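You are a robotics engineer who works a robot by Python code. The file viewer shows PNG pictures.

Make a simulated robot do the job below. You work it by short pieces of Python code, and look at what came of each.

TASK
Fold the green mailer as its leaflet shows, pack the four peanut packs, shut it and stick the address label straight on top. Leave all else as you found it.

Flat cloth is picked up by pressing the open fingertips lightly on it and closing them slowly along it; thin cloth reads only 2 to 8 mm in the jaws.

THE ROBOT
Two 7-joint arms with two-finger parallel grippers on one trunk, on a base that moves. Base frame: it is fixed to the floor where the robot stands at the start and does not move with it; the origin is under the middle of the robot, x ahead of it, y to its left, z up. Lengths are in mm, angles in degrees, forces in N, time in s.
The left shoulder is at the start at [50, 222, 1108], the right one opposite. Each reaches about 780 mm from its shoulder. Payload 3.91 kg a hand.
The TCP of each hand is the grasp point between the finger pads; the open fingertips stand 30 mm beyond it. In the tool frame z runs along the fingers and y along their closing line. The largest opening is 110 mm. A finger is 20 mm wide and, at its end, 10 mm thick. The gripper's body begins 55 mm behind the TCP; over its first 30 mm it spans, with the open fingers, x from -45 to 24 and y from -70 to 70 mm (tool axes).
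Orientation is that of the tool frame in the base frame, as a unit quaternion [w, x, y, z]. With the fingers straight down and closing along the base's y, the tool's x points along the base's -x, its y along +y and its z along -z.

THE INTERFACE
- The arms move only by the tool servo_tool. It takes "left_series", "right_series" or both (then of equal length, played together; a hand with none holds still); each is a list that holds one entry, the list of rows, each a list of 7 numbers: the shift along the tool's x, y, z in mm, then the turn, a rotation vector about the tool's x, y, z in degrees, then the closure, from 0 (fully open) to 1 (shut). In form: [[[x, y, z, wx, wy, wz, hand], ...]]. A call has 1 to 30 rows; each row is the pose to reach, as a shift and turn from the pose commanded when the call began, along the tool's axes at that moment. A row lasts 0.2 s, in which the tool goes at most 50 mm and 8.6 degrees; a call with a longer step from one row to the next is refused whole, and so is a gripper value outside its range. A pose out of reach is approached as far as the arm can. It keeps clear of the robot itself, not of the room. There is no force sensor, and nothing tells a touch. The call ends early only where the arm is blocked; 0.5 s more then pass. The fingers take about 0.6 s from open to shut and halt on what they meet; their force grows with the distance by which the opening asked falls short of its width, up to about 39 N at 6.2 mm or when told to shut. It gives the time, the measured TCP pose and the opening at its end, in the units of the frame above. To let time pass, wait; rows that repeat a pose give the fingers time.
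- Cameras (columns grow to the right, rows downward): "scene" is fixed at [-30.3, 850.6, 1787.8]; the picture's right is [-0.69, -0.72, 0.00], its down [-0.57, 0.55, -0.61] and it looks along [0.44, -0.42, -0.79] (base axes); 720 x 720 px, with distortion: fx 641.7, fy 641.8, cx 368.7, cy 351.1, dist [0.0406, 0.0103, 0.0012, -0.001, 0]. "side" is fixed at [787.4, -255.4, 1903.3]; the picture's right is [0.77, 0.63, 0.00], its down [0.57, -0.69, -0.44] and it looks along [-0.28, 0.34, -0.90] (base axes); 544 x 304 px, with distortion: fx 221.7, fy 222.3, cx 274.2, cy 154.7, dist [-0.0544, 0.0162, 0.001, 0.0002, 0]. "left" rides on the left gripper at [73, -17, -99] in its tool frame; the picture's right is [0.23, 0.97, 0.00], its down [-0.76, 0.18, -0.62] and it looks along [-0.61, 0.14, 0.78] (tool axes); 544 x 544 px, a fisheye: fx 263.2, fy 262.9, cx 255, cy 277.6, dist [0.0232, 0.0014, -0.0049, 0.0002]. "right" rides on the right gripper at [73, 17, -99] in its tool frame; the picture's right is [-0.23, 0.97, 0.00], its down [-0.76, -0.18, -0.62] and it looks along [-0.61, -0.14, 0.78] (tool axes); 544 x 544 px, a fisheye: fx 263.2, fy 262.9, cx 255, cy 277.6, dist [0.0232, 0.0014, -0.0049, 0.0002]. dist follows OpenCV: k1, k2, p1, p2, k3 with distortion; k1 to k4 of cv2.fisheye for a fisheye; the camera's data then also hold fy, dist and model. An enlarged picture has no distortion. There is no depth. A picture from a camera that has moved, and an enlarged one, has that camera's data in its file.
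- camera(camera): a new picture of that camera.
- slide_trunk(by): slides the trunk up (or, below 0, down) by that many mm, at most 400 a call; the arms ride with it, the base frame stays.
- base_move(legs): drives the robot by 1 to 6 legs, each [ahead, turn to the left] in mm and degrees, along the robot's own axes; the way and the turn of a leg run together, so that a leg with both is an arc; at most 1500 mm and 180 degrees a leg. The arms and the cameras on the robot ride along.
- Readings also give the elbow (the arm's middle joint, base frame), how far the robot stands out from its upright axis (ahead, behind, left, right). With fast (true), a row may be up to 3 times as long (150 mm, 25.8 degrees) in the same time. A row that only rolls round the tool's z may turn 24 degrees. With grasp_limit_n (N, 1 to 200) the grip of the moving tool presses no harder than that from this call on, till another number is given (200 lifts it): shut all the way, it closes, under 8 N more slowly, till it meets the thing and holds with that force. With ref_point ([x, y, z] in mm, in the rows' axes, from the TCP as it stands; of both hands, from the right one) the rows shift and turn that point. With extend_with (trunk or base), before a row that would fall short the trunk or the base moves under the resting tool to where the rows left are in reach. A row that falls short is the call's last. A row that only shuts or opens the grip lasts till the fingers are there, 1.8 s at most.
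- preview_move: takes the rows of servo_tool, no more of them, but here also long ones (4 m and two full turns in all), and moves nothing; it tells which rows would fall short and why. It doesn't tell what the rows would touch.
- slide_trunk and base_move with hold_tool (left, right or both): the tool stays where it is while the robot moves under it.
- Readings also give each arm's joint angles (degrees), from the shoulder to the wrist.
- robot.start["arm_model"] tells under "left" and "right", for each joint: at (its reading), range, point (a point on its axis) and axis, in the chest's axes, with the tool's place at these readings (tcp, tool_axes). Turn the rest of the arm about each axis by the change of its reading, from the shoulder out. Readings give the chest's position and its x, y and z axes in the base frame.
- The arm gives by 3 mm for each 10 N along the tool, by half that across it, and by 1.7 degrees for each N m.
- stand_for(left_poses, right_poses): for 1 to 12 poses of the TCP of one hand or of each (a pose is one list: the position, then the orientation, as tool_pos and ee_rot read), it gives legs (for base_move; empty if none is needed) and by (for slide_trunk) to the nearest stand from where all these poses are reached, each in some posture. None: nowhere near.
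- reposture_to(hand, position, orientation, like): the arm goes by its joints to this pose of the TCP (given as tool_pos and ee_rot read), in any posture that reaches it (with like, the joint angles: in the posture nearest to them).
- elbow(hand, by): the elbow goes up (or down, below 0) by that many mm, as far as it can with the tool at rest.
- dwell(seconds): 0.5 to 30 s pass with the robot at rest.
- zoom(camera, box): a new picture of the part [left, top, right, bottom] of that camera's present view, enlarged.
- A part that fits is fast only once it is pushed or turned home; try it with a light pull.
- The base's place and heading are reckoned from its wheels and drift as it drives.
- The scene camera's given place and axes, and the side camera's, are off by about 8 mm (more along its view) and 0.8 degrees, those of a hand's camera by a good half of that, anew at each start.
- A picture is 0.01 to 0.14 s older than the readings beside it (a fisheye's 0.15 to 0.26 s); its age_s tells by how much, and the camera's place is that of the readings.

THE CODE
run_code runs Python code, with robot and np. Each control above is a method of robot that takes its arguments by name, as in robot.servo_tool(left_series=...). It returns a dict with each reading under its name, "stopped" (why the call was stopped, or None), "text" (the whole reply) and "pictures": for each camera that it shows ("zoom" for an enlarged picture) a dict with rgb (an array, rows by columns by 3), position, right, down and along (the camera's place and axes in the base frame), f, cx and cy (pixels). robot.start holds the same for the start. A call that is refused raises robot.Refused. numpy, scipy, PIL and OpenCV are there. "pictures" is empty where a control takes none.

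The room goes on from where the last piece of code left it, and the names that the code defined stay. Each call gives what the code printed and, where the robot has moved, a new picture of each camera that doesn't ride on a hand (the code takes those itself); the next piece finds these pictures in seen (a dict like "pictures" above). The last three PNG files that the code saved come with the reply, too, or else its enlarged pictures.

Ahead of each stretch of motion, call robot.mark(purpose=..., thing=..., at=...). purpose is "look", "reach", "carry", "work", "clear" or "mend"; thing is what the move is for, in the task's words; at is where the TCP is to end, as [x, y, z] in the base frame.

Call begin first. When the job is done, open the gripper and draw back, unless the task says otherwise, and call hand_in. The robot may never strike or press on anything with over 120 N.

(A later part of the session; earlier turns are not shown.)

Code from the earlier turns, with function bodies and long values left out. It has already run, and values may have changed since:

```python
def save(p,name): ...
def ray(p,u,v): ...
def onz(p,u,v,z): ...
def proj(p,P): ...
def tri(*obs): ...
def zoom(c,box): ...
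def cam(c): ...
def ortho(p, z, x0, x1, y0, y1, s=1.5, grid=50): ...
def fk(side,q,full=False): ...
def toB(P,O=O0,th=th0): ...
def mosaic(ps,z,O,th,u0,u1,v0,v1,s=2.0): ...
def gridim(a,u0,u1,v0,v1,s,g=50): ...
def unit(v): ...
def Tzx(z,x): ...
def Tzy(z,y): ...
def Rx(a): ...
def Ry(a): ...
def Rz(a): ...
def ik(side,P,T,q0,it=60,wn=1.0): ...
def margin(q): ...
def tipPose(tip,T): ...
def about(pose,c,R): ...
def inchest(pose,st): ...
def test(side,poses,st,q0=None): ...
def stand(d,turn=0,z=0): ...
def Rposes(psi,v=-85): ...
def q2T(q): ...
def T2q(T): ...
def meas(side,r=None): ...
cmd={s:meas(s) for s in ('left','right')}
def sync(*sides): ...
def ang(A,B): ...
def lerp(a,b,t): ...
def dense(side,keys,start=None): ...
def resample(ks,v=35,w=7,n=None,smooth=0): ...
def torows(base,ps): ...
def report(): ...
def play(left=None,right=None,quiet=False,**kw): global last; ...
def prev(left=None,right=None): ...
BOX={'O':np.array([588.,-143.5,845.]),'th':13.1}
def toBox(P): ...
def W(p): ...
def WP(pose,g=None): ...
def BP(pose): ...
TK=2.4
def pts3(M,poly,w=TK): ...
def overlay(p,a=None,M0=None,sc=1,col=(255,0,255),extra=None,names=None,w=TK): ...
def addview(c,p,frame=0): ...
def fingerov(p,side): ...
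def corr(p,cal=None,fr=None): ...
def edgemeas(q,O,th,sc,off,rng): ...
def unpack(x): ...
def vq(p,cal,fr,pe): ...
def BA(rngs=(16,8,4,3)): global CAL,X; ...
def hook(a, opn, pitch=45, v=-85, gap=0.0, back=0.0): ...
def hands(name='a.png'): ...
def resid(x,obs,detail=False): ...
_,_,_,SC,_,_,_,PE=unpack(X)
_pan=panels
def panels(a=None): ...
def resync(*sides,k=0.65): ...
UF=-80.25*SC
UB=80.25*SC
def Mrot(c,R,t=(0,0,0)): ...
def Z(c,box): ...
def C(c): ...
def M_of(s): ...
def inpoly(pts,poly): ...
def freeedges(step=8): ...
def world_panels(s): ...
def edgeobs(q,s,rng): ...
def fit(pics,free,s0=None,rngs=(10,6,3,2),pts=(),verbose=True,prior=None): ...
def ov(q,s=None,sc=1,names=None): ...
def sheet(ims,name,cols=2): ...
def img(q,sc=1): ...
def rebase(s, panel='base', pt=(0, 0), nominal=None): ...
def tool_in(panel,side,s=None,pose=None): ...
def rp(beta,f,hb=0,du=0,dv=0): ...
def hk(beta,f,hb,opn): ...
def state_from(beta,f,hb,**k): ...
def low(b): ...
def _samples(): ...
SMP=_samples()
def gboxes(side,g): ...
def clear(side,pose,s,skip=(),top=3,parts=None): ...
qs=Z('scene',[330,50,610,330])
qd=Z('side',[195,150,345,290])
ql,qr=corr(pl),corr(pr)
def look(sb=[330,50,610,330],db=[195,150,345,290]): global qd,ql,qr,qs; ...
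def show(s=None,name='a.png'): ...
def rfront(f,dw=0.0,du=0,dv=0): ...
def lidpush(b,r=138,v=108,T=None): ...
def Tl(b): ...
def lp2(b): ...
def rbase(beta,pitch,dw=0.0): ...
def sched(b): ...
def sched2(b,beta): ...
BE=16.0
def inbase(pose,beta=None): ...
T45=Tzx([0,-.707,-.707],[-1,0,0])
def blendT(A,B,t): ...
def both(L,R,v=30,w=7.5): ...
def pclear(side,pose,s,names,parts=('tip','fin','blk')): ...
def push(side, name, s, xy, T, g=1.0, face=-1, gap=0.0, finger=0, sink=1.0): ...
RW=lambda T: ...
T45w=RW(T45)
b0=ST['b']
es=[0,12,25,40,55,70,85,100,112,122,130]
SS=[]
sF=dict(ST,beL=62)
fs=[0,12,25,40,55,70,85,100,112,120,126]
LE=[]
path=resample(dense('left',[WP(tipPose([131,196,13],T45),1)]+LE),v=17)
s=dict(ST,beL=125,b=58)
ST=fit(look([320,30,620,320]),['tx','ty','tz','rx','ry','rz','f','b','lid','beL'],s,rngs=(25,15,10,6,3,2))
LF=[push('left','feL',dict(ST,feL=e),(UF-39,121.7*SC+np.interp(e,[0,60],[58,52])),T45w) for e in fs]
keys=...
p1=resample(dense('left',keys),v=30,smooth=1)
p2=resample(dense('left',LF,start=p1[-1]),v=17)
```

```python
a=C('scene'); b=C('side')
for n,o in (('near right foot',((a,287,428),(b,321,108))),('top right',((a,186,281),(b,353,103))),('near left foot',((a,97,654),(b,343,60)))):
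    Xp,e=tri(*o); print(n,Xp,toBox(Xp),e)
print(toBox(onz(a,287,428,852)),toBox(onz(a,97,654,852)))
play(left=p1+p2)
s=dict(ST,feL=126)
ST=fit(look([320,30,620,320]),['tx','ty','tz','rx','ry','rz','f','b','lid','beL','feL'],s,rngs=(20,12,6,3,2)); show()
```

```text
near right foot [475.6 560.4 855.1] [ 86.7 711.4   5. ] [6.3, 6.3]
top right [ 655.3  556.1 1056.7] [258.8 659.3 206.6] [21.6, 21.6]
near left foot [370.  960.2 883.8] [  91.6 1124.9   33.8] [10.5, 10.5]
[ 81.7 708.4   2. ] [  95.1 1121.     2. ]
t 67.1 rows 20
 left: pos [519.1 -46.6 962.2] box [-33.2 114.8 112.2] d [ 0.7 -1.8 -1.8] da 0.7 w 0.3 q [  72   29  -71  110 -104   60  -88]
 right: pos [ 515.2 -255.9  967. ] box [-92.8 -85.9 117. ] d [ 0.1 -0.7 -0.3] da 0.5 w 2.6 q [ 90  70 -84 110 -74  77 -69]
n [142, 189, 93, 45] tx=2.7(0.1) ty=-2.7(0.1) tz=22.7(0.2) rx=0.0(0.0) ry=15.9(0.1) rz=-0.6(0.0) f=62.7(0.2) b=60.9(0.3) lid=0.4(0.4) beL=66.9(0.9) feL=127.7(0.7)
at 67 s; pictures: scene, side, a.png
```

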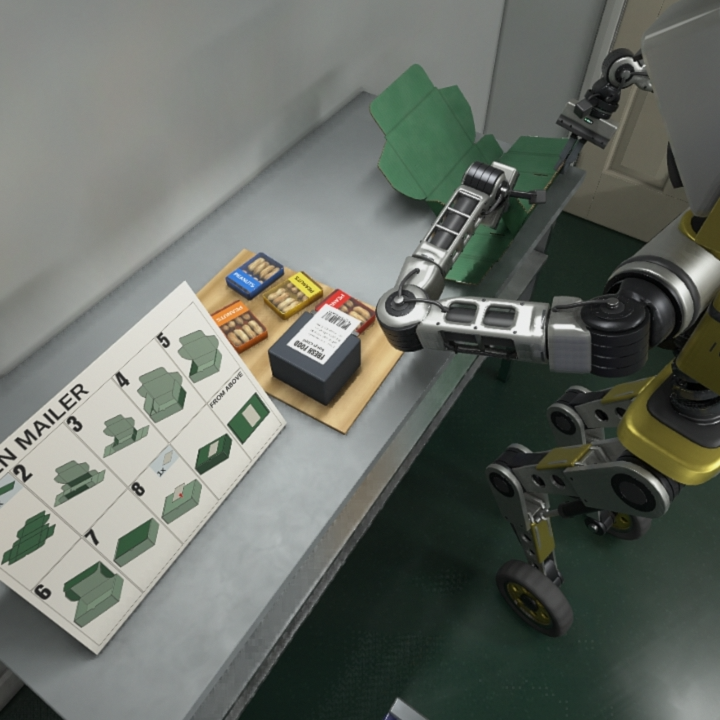

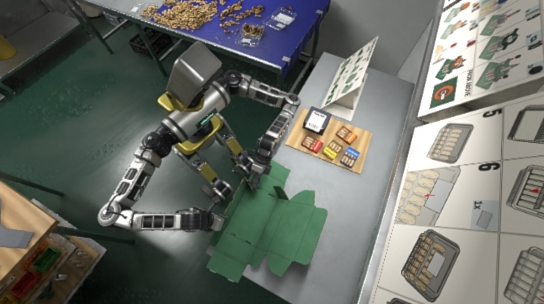

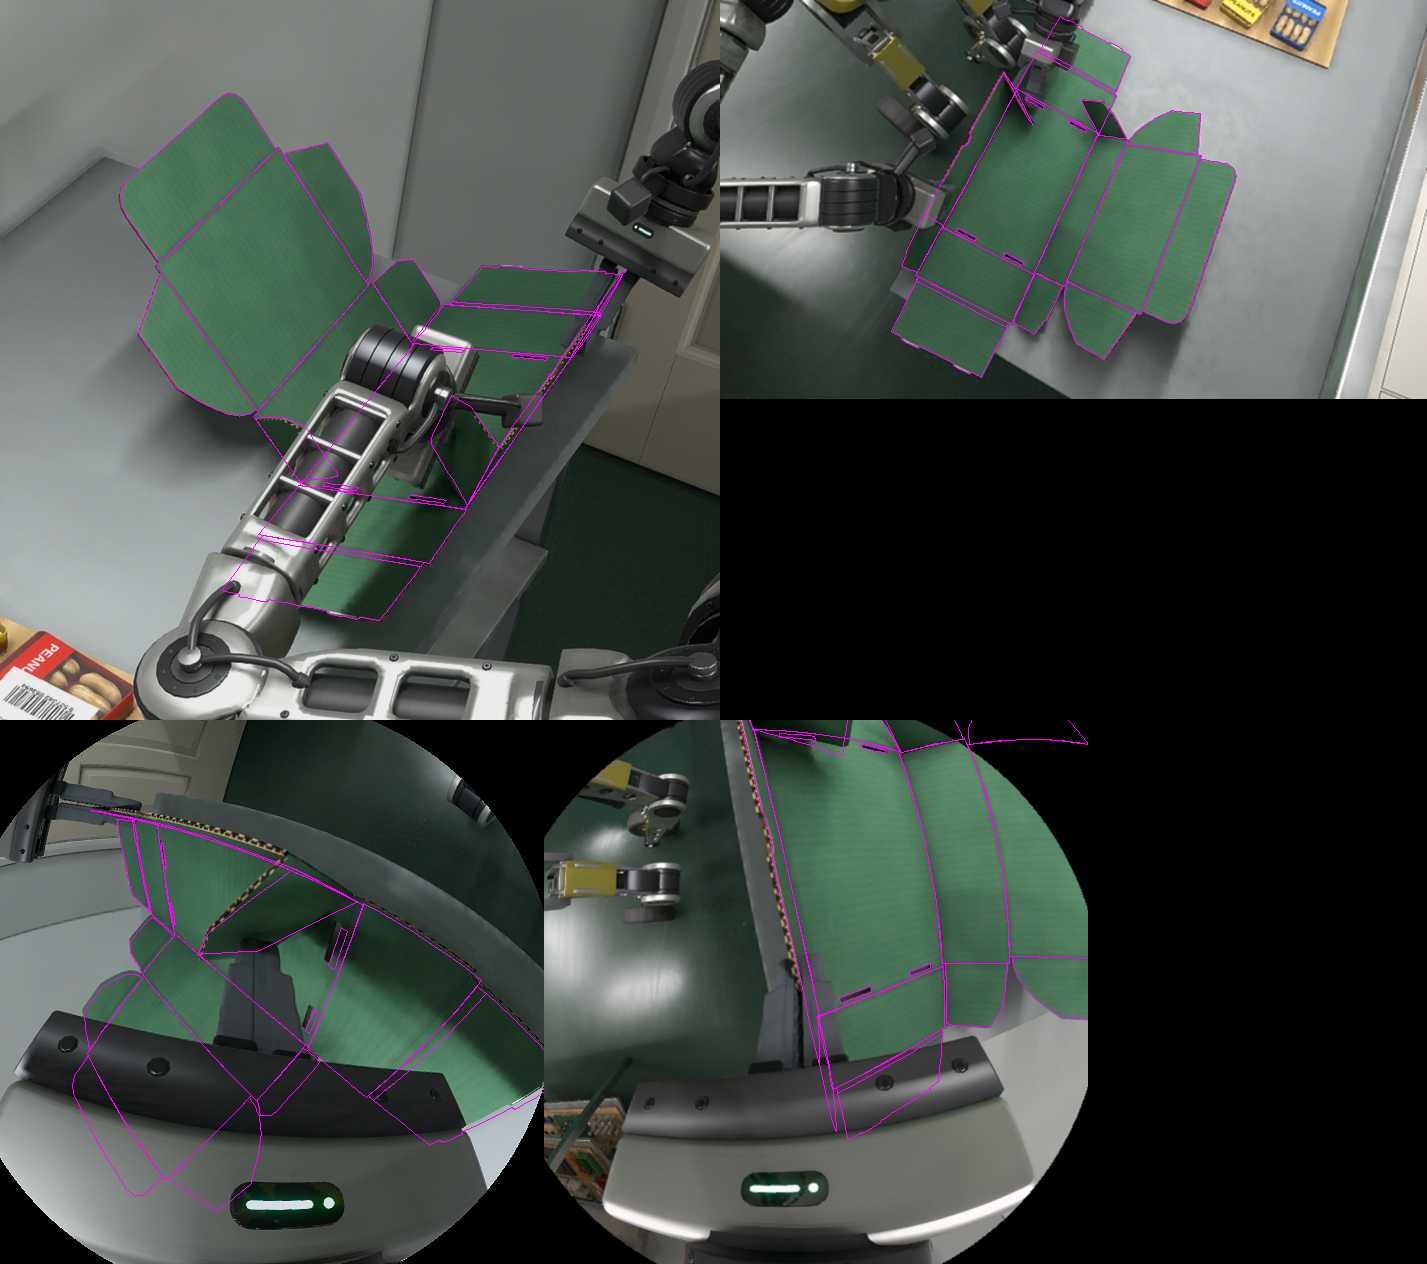

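```python
TK=3.0; HM=1.5
def panels(a=None):
    a=a or {}; g=lambda k,d=0:a.get(k,d); out={}; h=g('hh',HH)
    def H(c,R): 
        M=np.eye(4); M[:3,:3]=R; c=np.array(c,float); M[:3,3]=c-R@c; return M
    Mf=H([-80.25*SC-g('dF'),0,h],Ry(g('f'))); Mb=H([80.25*SC+g('dB'),0,h],Ry(-g('b'))); Ml=Mb@H([156.3*SC,0,h],Ry(-g('lid'))); Mt=Ml@H([312.2*SC,0,h],Ry(-g('tuck')))
    Ms={'base':np.eye(4),'front':Mf,'back':Mb,'lid':Ml,'tuck':Mt}
    for s,n in ((1,'L'),(-1,'R')):
        hx=lambda v,k:H([0,s*v*SC,h],Rx(s*g(k+n)))
        M1=hx(124.7,'w'); M2=M1@hx(201.5,'s')
        Ms.update({'fe'+n:Mf@hx(121.7,'fe'),'be'+n:Mb@hx(121.7,'be'),'w'+n:M1,'s'+n:M2,'i'+n:M2@hx(208,'i'),'fl'+n:Ml@hx(113.9,'fl'),'slot0'+n:np.eye(4),'slot1'+n:np.eye(4)})
    return {n:(Ms[n],POLY[n]) for n in POLY}
HH=1.5
POLY={n:[(x*SC,y*SC) for x,y in poly] for n,(M,poly) in _pan().items()}
SMP=_samples()
ex=[Z('left',[180,60,400,280]),Z('left',[330,130,544,400]),Z('right',[170,0,400,200]),Z('right',[230,170,460,340]),Z('side',[215,155,300,205])]
s2=fit([qs,qd,ql,qr]+ex,['tx','ty','tz','rx','ry','rz','f','b','lid','beL','feL','hh','dF','dB'],dict(ST,hh=1.5,dF=0,dB=0),rngs=(5,4,3,2),prior=dict(hh=3,dF=2,dB=2))
s3=fit([ql]+ex[:2],['tx','ty','tz','rz','f','feL','hh'],dict(ST,hh=1.5),rngs=(5,4,3,2),prior=dict(hh=3))
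s4=fit([qr]+ex[2:4],['tx','ty','tz','rz','f','hh'],dict(ST,hh=1.5),rngs=(5,4,3,2),prior=dict(hh=3))
print(tool_in('front','right',s2)[0])
sheet([ov(q,s2) for q in ex[:4]],'a.png')
```

```text
n [145, 194, 92, 46, 17, 90, 56, 39, 65] tx=2.1(0.1) ty=-3.0(0.1) tz=21.3(0.1) rx=-0.1(0.0) ry=14.9(0.1) rz=-0.6(0.0) f=64.6(0.6) b=60.1(0.5) lid=0.1(0.6) beL=65.5(0.5) feL=131.7(0.8) hh=1.5(0.3) dF=2.2(1.1) dB=1.3(0.5)
n [97, 26, 87] tx=0.1(0.1) ty=-8.3(0.1) tz=21.8(0.1) rz=-0.7(0.0) f=62.4(0.8) feL=121.2(1.0) hh=0.8(0.3)
n [47, 57, 40] tx=2.7(0.2) ty=-2.9(0.1) tz=21.1(0.2) rz=-0.7(0.0) f=62.7(25.0) hh=1.7(0.2)
[-156.5  -83.9   -0.5]
at 67 s; pictures: a.png
```

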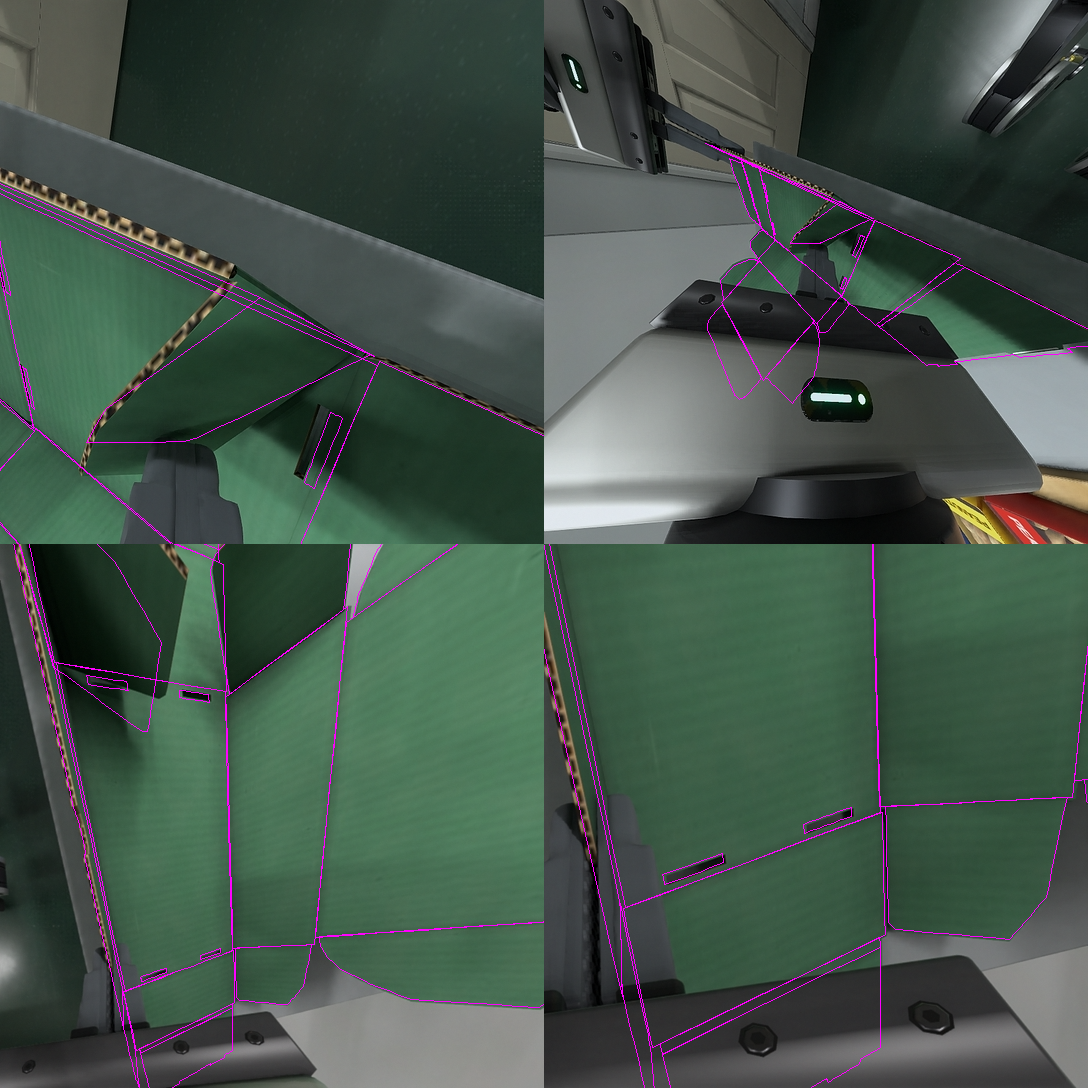

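```python
e2=[Z('left',[280,160,400,330]),Z('left',[200,110,330,250])]
for fr in (['tx','ty','tz','rz','feL','f'],['tx','ty','tz','rx','ry','rz','feL','f','b']):
    s3=fit([ql]+ex[:2]+e2,fr,dict(ST,feL=121,ty=-6),rngs=(5,4,3,2))
sheet([ov(q,s3) for q in [ql,ex[0]]+e2],'a.png')
```

```text
n [95, 26, 86, 21, 11] tx=0.0(0.1) ty=-8.2(0.1) tz=21.8(0.1) rz=-0.7(0.0) feL=120.3(0.7) f=61.5(0.5)
n [95, 29, 84, 21, 12] tx=0.2(0.1) ty=-8.2(0.1) tz=21.7(0.1) rx=0.0(0.0) ry=15.9(0.1) rz=-0.6(0.0) feL=120.3(0.7) f=61.4(0.6) b=61.3(0.2)
at 67 s; pictures: a.png
```

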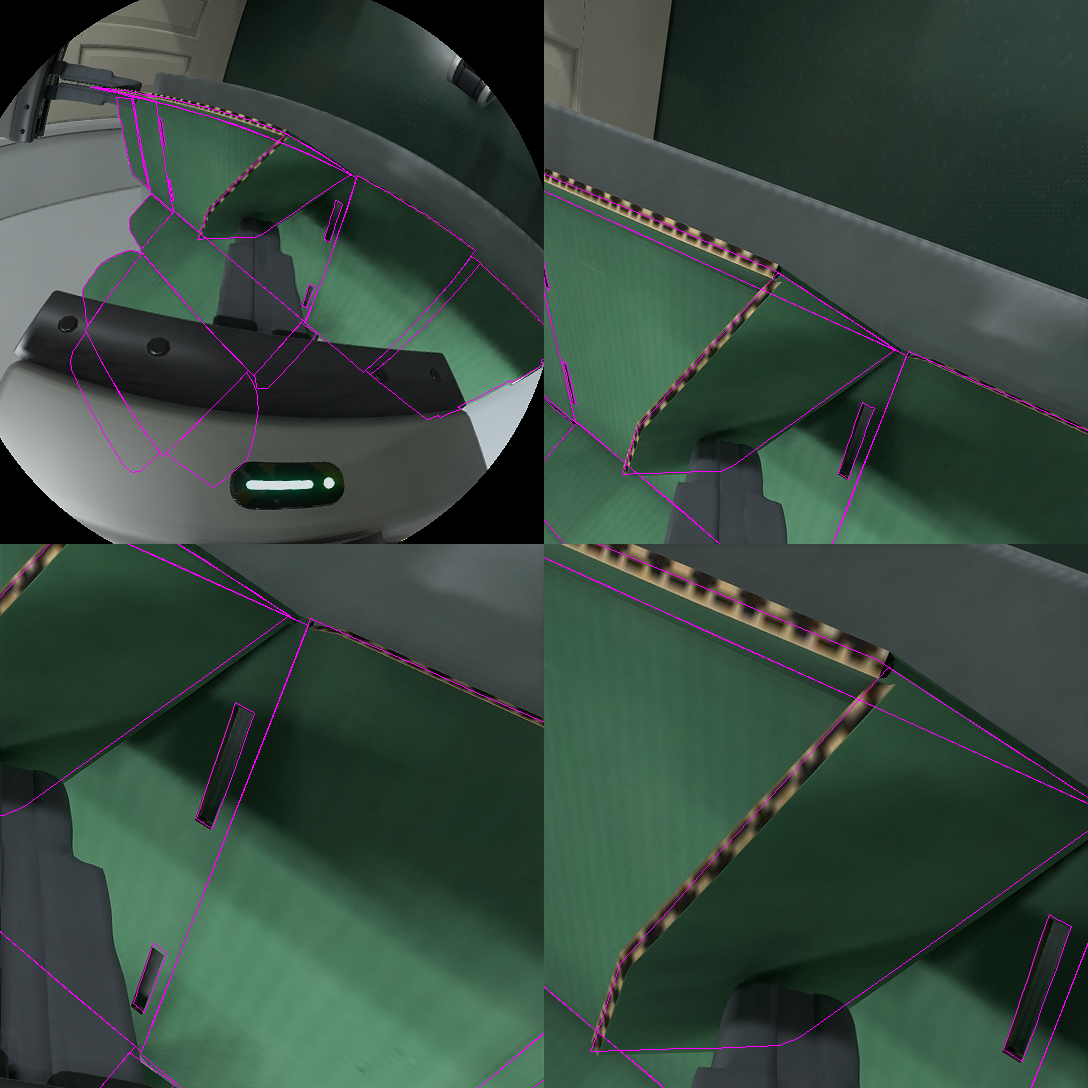

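```python
ST.update(feL=62,beL=66)
keys=[LF[8],LF[6],LF[4],WP(tipPose([-35,215,80],T45),1),WP(tipPose([-24,300,58],T45),1),WP(tipPose([-22,304,20],T45),1),WP(tipPose([-22,297,12],T45),1)]
p1=resample(dense('left',keys),v=32,smooth=1)
for p in p1[2:]: print(toBox(p[0]+30*p[1][:,2]),clear('left',p,ST,top=2))
robot.mark(purpose='reach',thing='green mailer: left side wall',at=p1[-1][0].tolist())
prev(left=p1)
play(left=p1)
look([320,30,620,320]); 
ST=fit([qs,qd,qr],['tx','ty','tz','rx','ry','rz','f','b','lid','beL','feL'],ST,rngs=(10,6,3,2))
SL=fit([ql],['tx','ty','tz','rz'],ST,rngs=(8,6,3,2)); show()
```

```text
[-39.2 187.8  84.9] [(30.2, 'tip-', 'feL'), (35.5, 'tip+', 'sL')]
[-34.7 218.8  78.5] [(30.5, 'tip+', 'iL'), (37.3, 'tip-', 'iL')]
[-30.5 249.7  71. ] [(24.5, 'tip+', 'iL'), (31.3, 'tip-', 'iL')]
[-26.5 280.1  62.6] [(19.0, 'tip+', 'iL'), (24.2, 'tip-', 'iL')]
[-23.2 301.7  41.9] [(19.1, 'tip-', 'iL'), (22.1, 'tip+', 'iL')]
[-22. 297.  12.] [(4.9, 'tip+', 'table'), (12.0, 'tip-', 'table')]
8 rows: every row is in reach
t 69.0 rows 8
 left: pos [476.9 152.4 882.7] box [-20.8 317.8  32.7] d [ 1.2 -0.4 -0.5] da 0.4 w 0.3 q [  53   69  -67  122  -85   47 -123]
 right: pos [ 515.  -255.4  967. ] box [-92.9 -85.3 117. ] d [ 0.1 -0.2 -0.3] da 0.4 w 2.6 q [ 90  70 -84 110 -74  77 -69]
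n [175, 211, 50] tx=1.9(0.1) ty=-1.1(0.1) tz=21.7(0.2) rx=0.1(0.0) ry=15.5(0.1) rz=-0.1(0.0) f=62.8(0.2) b=60.4(0.3) lid=0.4(0.4) beL=64.5(0.3) feL=65.1(1.2)
n [112] tx=-0.1(0.2) ty=-4.2(0.5) tz=18.9(0.2) rz=-0.3(0.1)
at 69 s; pictures: scene, side, a.png
```

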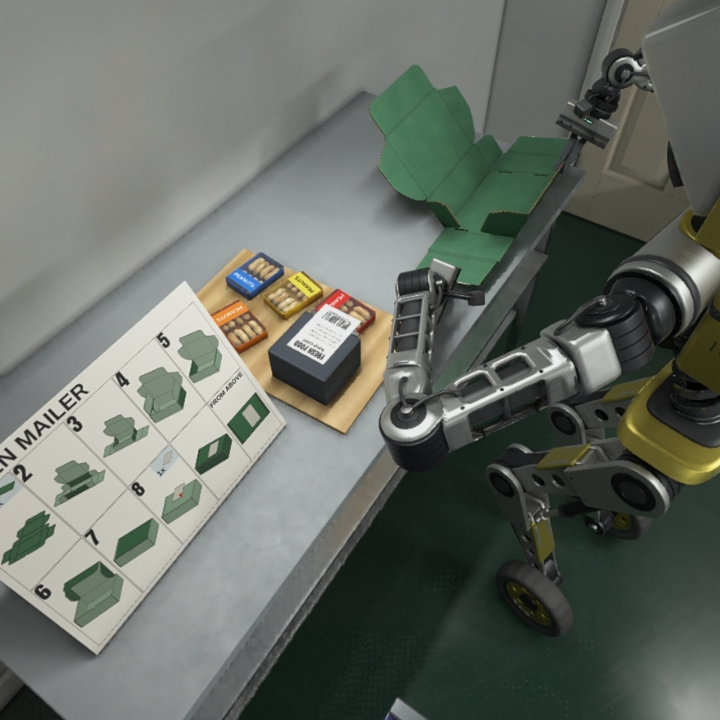

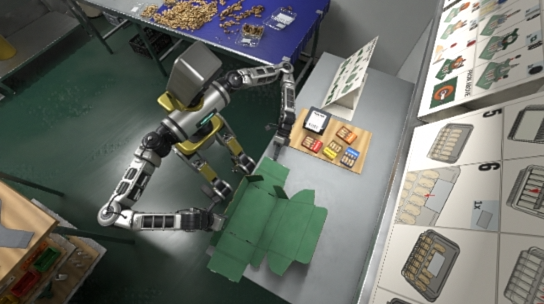

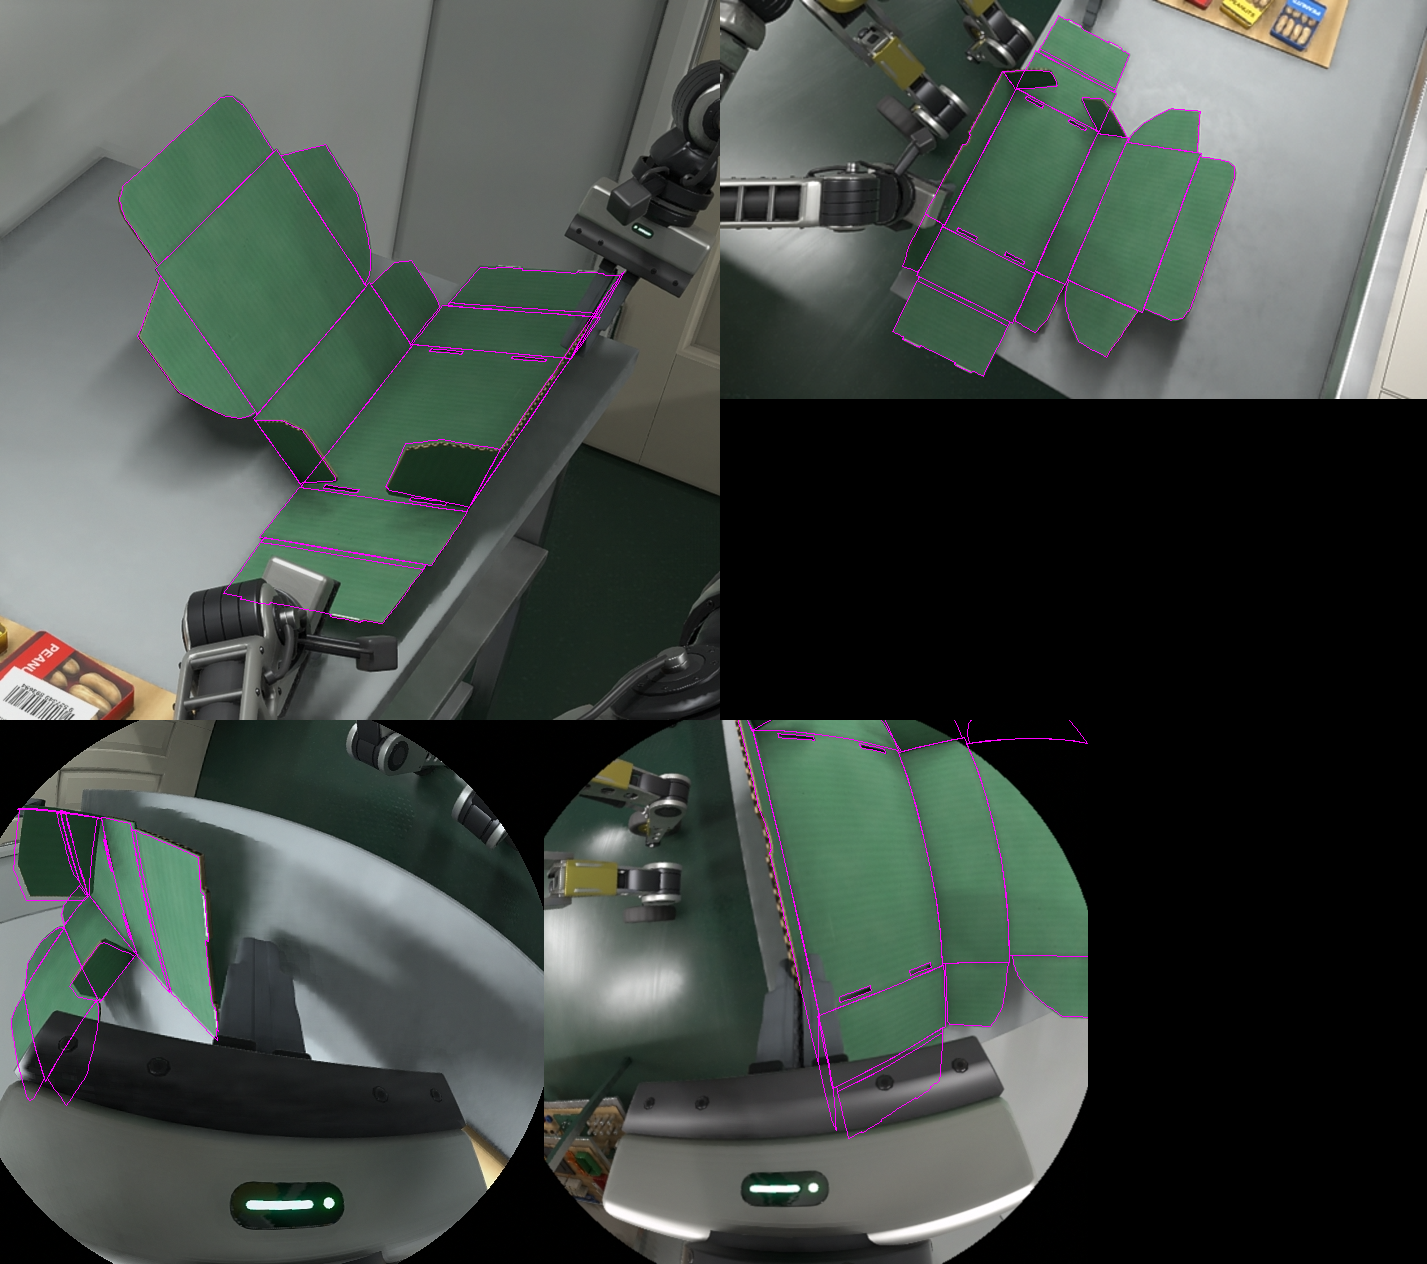

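```python
resync('left')
OFFL=np.array([-1.5,-3.0,-1.0])   # box as the left hand finds it, less the global fit
def Tt(t,sgn=1): return RW(Tzx([0,-sgn*np.sin(np.radians(t)),-np.cos(np.radians(t))],[-1,0,0]))
VI=208*SC
def st1(al):
    be=np.interp(al,[8,30],[BE,0]); f=np.interp(al,[55,85],[62,89]); e=np.interp(al,[45,90],[65,90])
    s=state_from(be,f,0,wL=al,sL=min(3.5,al/4),iL=min(3.5,al/4),feL=e,beL=e); s['tx']+=OFFL[0]*0; s['ty']=-1+OFFL[1]; return s,be,f
als=[6,11,17,24,32,42,52,62,71,79,85,89]
L1=[];R1=[]
for al in als:
    s,be,f=st1(al); o=np.interp(al,[40,89],[0,74]); g=1-o/110
    L=push('left','iL',s,(np.interp(al,[6,50],[-22,-6]),VI+np.interp(al,[6,32],[60,54])),Tt(45),g=g,finger=-1)
    tipw=toBox(L[0]+30*L[1][:,2])[2]; L=(L[0]+[0,0,max(0,11-tipw)],L[1],g); L1.append(L)
    R1.append(rbase(be,be+f,np.interp(al,[8,30],[-.5,-1.5])))
    print(al,toBox(L[0]+30*L[1][:,2]),clear('left',L,s,top=3))
P1=both(L1,R1,v=20,w=6); r=prev(**P1)
```

```text
6 [-19.9 268.   19.4] [(-0.8, 'fin-', 'iL'), (5.2, 'tip-', 'iL'), (12.4, 'tip+', 'table')]
11 [-14.5 266.4  33. ] [(-0.7, 'fin-', 'iL'), (5.1, 'tip-', 'iL'), (14.9, 'fin+', 'iL')]
17 [-11.6 261.5  44.7] [(-0.9, 'fin-', 'iL'), (4.2, 'tip-', 'iL'), (14.1, 'tip+', 'iL')]
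24 [-11.4 253.9  54.3] [(-0.5, 'fin-', 'iL'), (4.1, 'tip-', 'iL'), (14.0, 'tip+', 'iL')]
32 [-12.5 239.2  70.1] [(-1.0, 'tip-', 'iL'), (1.1, 'fin-', 'iL'), (9.0, 'tip+', 'iL')]
42 [ -8.9 224.4  89.5] [(-1.0, 'tip-', 'iL'), (2.2, 'fin-', 'iL'), (12.0, 'tip+', 'iL')]
52 [ -6.  212.  100.3] [(-1.0, 'tip-', 'iL'), (3.6, 'fin-', 'iL'), (26.1, 'tip+', 'iL')]
62 [ -6.  197.1 107.7] [(-1.0, 'tip-', 'iL'), (5.6, 'fin-', 'iL'), (38.5, 'tip+', 'iL')]
71 [ -6.  181.5 111.3] [(-0.7, 'tip-', 'iL'), (7.7, 'fin-', 'iL'), (46.5, 'tip+', 'iL')]
79 [ -6.  166.6 111.7] [(-0.5, 'tip-', 'iL'), (9.7, 'fin-', 'iL'), (49.8, 'tip-', 'sL')]
85 [ -6.  154.8 110.1] [(-0.7, 'tip-', 'iL'), (10.9, 'fin-', 'iL'), (49.2, 'tip-', 'sL')]
89 [ -6.  147.  108.2] [(-0.7, 'tip-', 'iL'), (11.8, 'fin-', 'iL'), (48.9, 'tip-', 'sL')]
13 rows: every row is in reach
at 69 s; pictures: scene, side
```

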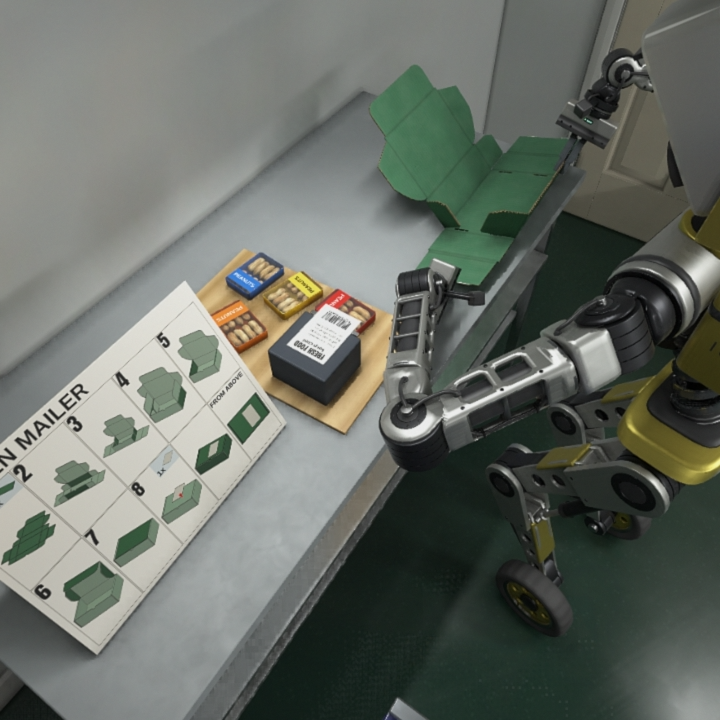

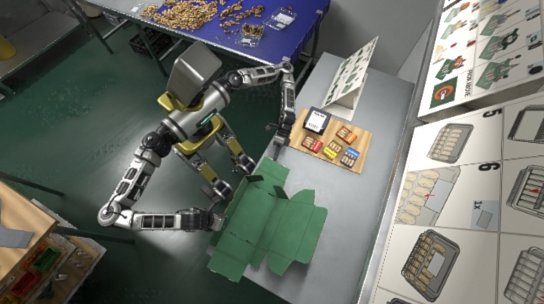

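```python
robot.mark(purpose='work',thing='green mailer: raise the left side wall',at=L1[-1][0].tolist())
k=9
play(**both([WP(tipPose([-24,275,10.5],T45),1)]+L1[:k],[(cmd['right'][0],cmd['right'][1],1)]+R1[:k],v=17,w=5))
s=st1(als[k-1])[0]; s['ty']=-1
look([350,30,640,320]); 
ST=fit([qs,qd,qr],['tx','ty','tz','rx','ry','rz','f','b','lid','beL','feL','wL','iL'],s,rngs=(12,8,5,3,2))
SL=fit([ql],['tx','ty','tz'],ST,rngs=(8,6,3,2)); show()
```

```text
t 71.8 rows 12
 left: pos [521.6  45.1 983.8] box [ -6.4 202.5 133.8] d [-0.4 -0.2  1.2] da 0.3 w 47.3 q [ 71  45 -66 115 -91  61 -99]
 right: pos [ 506.7 -257.6  924.4] box [-101.5  -85.3   74.4] d [-0.3 -0.1  2.4] da 1.1 w 2.7 q [ 84  73 -86 113 -79  69 -70]
n [131, 216, 55] tx=1.4(0.2) ty=-3.3(0.1) tz=-0.6(0.2) rx=-0.0(0.0) ry=-0.6(0.1) rz=-1.1(0.0) f=75.5(0.2) b=59.0(0.3) lid=0.6(0.3) beL=79.8(0.5) feL=83.6(0.4) wL=67.5(1.3) iL=14.1(2.5)
n [118] tx=-0.6(0.1) ty=-6.4(0.3) tz=-1.3(0.2)
at 72 s; pictures: scene, side, a.png
```

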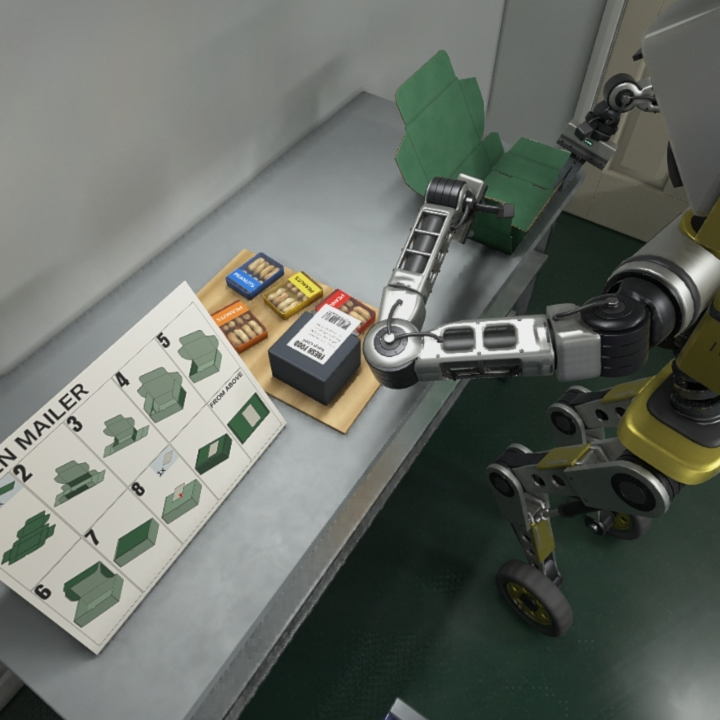

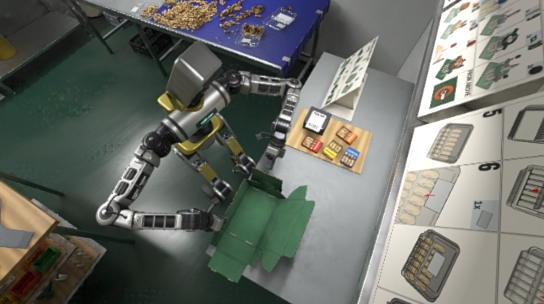

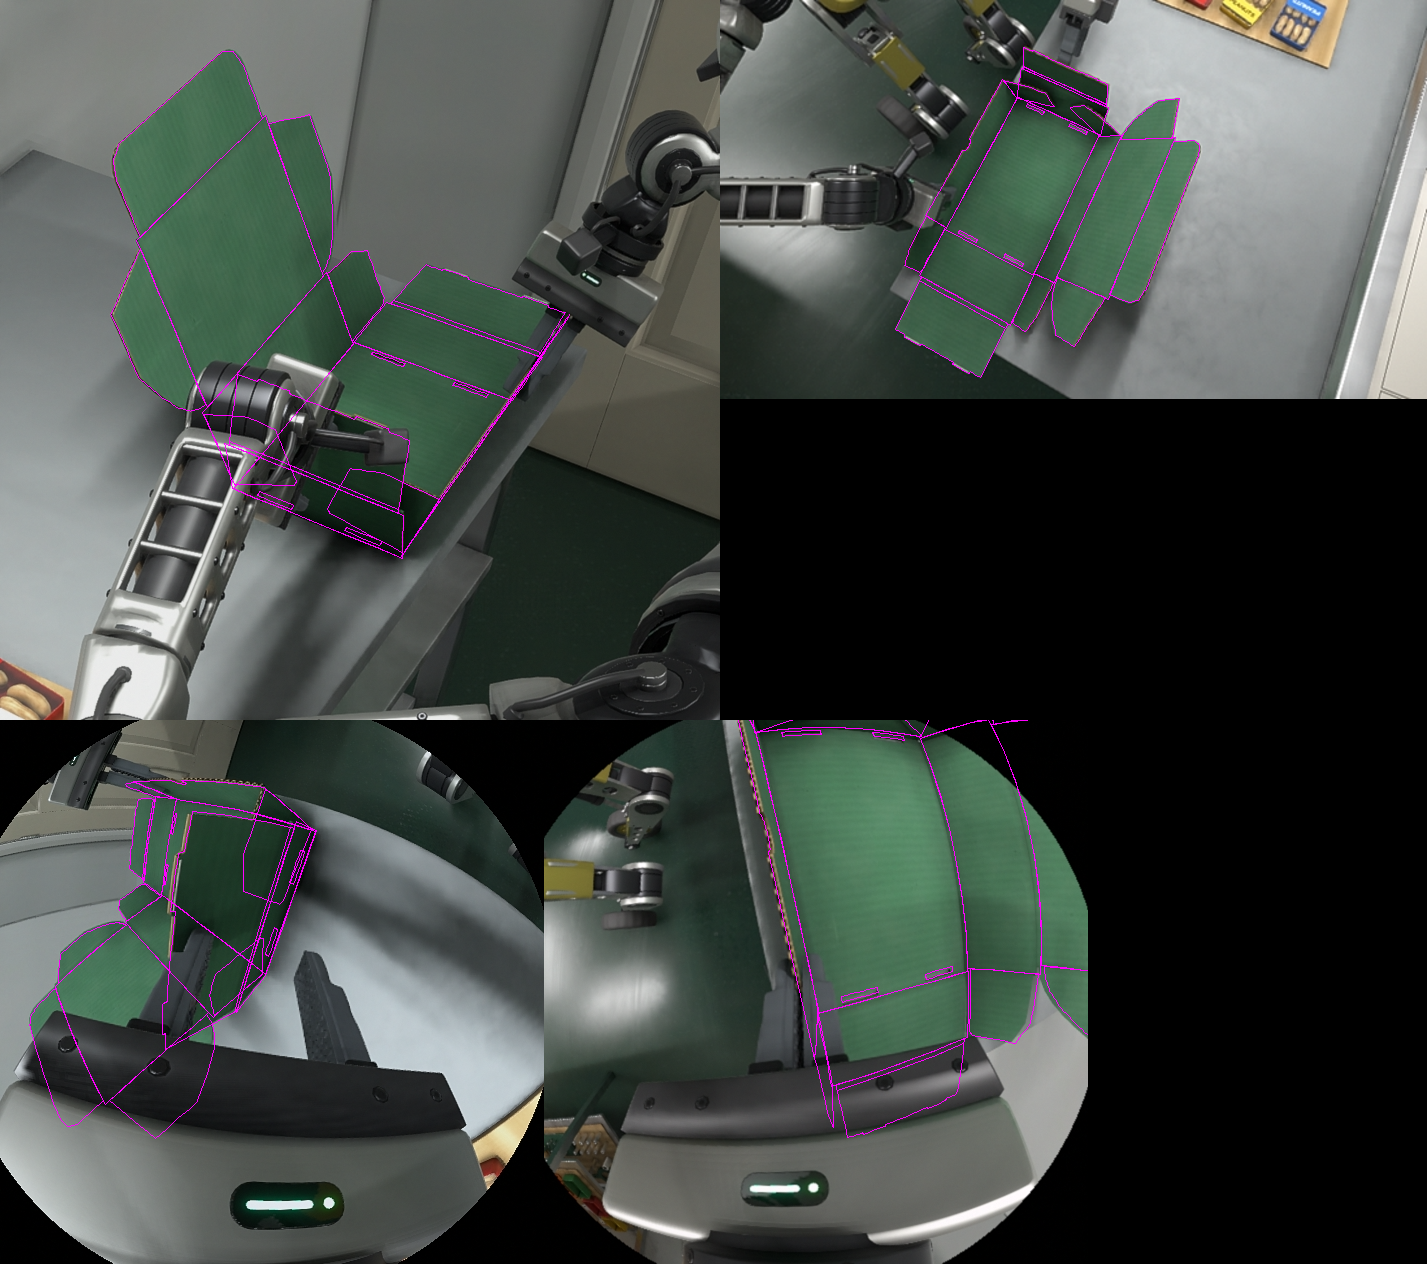

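```python
def tong(side,s,t,d,u=-6,gap=0.0,o=None,sink=1.0):
    n='L' if side=='left' else 'R'; sg=1 if side=='left' else -1; T=Tt(t,sg)
    fi=-1 if (T[:,1]@Rz(BOX['th'])@np.array([0,sg,0]))>0 else 1; fo='+' if fi<0 else '-'
    def at(o): return push(side,'i'+n,s,(u,sg*(VI+d)),T,g=1-o/110,finger=fi,sink=sink)
    if o is not None: return at(o)
    o=108.
    for _ in range(14):
        L=at(o); c=[x[0] for x in pclear(side,L,s,['w'+n,'s'+n],('tip'+fo,'fin'+fo)) if x[2]!='table'][0]-gap
        if abs(c)<0.2: break
        o=max(0,o-c)
    return L
def st2(al,ga,base):
    return dict(base,wL=al,sL=ga/2,iL=ga/2,feL=90,beL=90,f=89)
B0=dict(SL,ry=0,tz=-0.5,rx=0)
plan=[(76,19,45,54,58),(82,23,45,54,70),(87,32,45,54,76),(89,45,45,54,None),(90,60,44,54,None),(90,75,33,55,None),(90,90,22,56,None)]
L2=[];R2=[]
for al,ga,t,d,o in plan:
    s=st2(al,ga,B0); L=tong('left',s,t,d,o=o,gap=0.5); L2.append(L); R2.append(rbase(0,np.interp(al,[70,84],[76,89]),-1.5))
    print(al,ga,'o %.0f'%(110*(1-L[2])),toBox(L[0]+30*L[1][:,2]),clear('left',L,s,top=4))
P2=both(L2,R2,v=14,w=5); r=prev(**P2)
```

```text
76 19 o 58 [ -3.9 158.2 111.1] [(-0.7, 'tip-', 'iL'), (11.6, 'fin-', 'iL'), (41.7, 'tip+', 'iL'), (42.1, 'tip+', 'sL')]
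82 23 o 70 [ -4.2 143.5 107. ] [(-0.9, 'tip-', 'iL'), (14.0, 'fin-', 'iL'), (39.2, 'tip+', 'sL'), (39.3, 'tip+', 'iL')]
87 32 o 76 [ -4.6 125.3 100.8] [(-0.5, 'tip-', 'iL'), (18.2, 'fin-', 'iL'), (29.6, 'tip+', 'sL'), (29.6, 'tip+', 'wL')]
89 45 o 51 [ -4.9 100.5 100.9] [(-0.9, 'tip-', 'iL'), (0.6, 'tip+', 'iL'), (0.6, 'tip+', 'sL'), (2.6, 'tip+', 'wL')]
90 60 o 67 [-5.1 95.3 84. ] [(-0.8, 'tip-', 'iL'), (0.6, 'tip+', 'wL'), (3.7, 'tip+', 'feL'), (11.2, 'tip+', 'sL')]
90 75 o 65 [-5.3 91.9 77.6] [(-0.9, 'tip-', 'iL'), (0.5, 'tip+', 'wL'), (3.2, 'tip+', 'feL'), (9.2, 'tip+', 'sL')]
90 90 o 62 [-5.4 89.9 70.5] [(-0.8, 'tip-', 'iL'), (0.5, 'tip+', 'wL'), (2.8, 'tip+', 'feL'), (6.5, 'tip+', 'sL')]
12 rows: every row is in reach
at 72 s; pictures: scene, side
```

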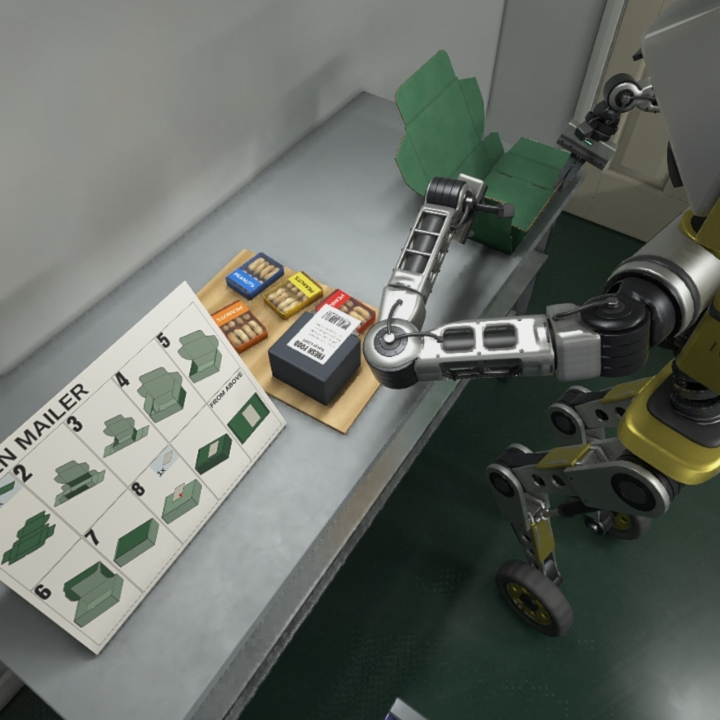

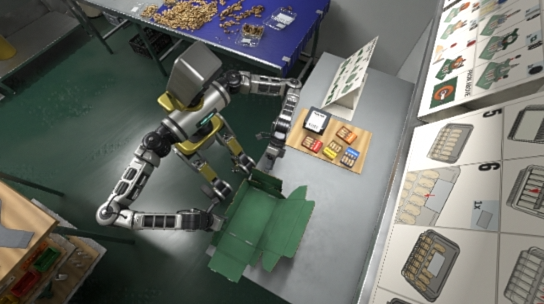

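```python
L2[3]=tong('left',st2(89,45,B0),45,54,o=72); L2[2]=tong('left',st2(87,32,B0),45,54,o=72); L2[1]=tong('left',st2(82,23,B0),45,54,o=68)
robot.mark(purpose='work',thing='green mailer: roll the left inner wall over',at=L2[4][0].tolist())
play(**both(L2[:5],R2[:5],v=13,w=5))
s=dict(st2(90,60,ST),b=65)
look([350,30,640,320]); 
ST=fit([qs,qd,qr],['tx','ty','tz','rx','ry','rz','f','b','lid'],s,rngs=(25,15,8,5,3,2))
qz=Z('side',[235,160,305,210])
ST=fit([qs,qd,qr,qz,ql],['beL','feL','wL','sL','iL'],ST,rngs=(8,5,3,2))
SL=fit([ql],['tx','ty','tz'],ST,rngs=(8,6,3,2)); show(); sheet([img(qz,1.5),img(Z('right',[170,0,420,110]))],'b.png')
```

```text
t 73.8 rows 8
 left: pos [544.5 -36.8 958.2] box [ -6.1 117.5 108.2] d [-1.   1.3  2.6] da 0.3 w 66.6 q [  72   29  -71  104 -100   59  -94]
 right: pos [ 522.4 -254.5  927.1] box [-85.5 -86.5  77.1] d [-0.6 -1.3  2.1] da 1.1 w 2.7 q [ 88  64 -89 101 -72  80 -69]
n [159, 202, 41] tx=0.9(0.1) ty=-2.8(0.1) tz=0.3(0.2) rx=0.0(0.0) ry=-0.1(0.1) rz=-0.9(0.0) f=87.7(0.2) b=60.9(0.2) lid=0.2(0.3)
n [158, 210, 41, 84, 96] beL=88.6(0.3) feL=82.0(0.7) wL=89.8(0.3) sL=60.8(7.2) iL=-3.1(7.9)
n [100] tx=-0.3(0.2) ty=-3.8(0.3) tz=-0.1(0.2)
at 74 s; pictures: scene, side, a.png, b.png
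```

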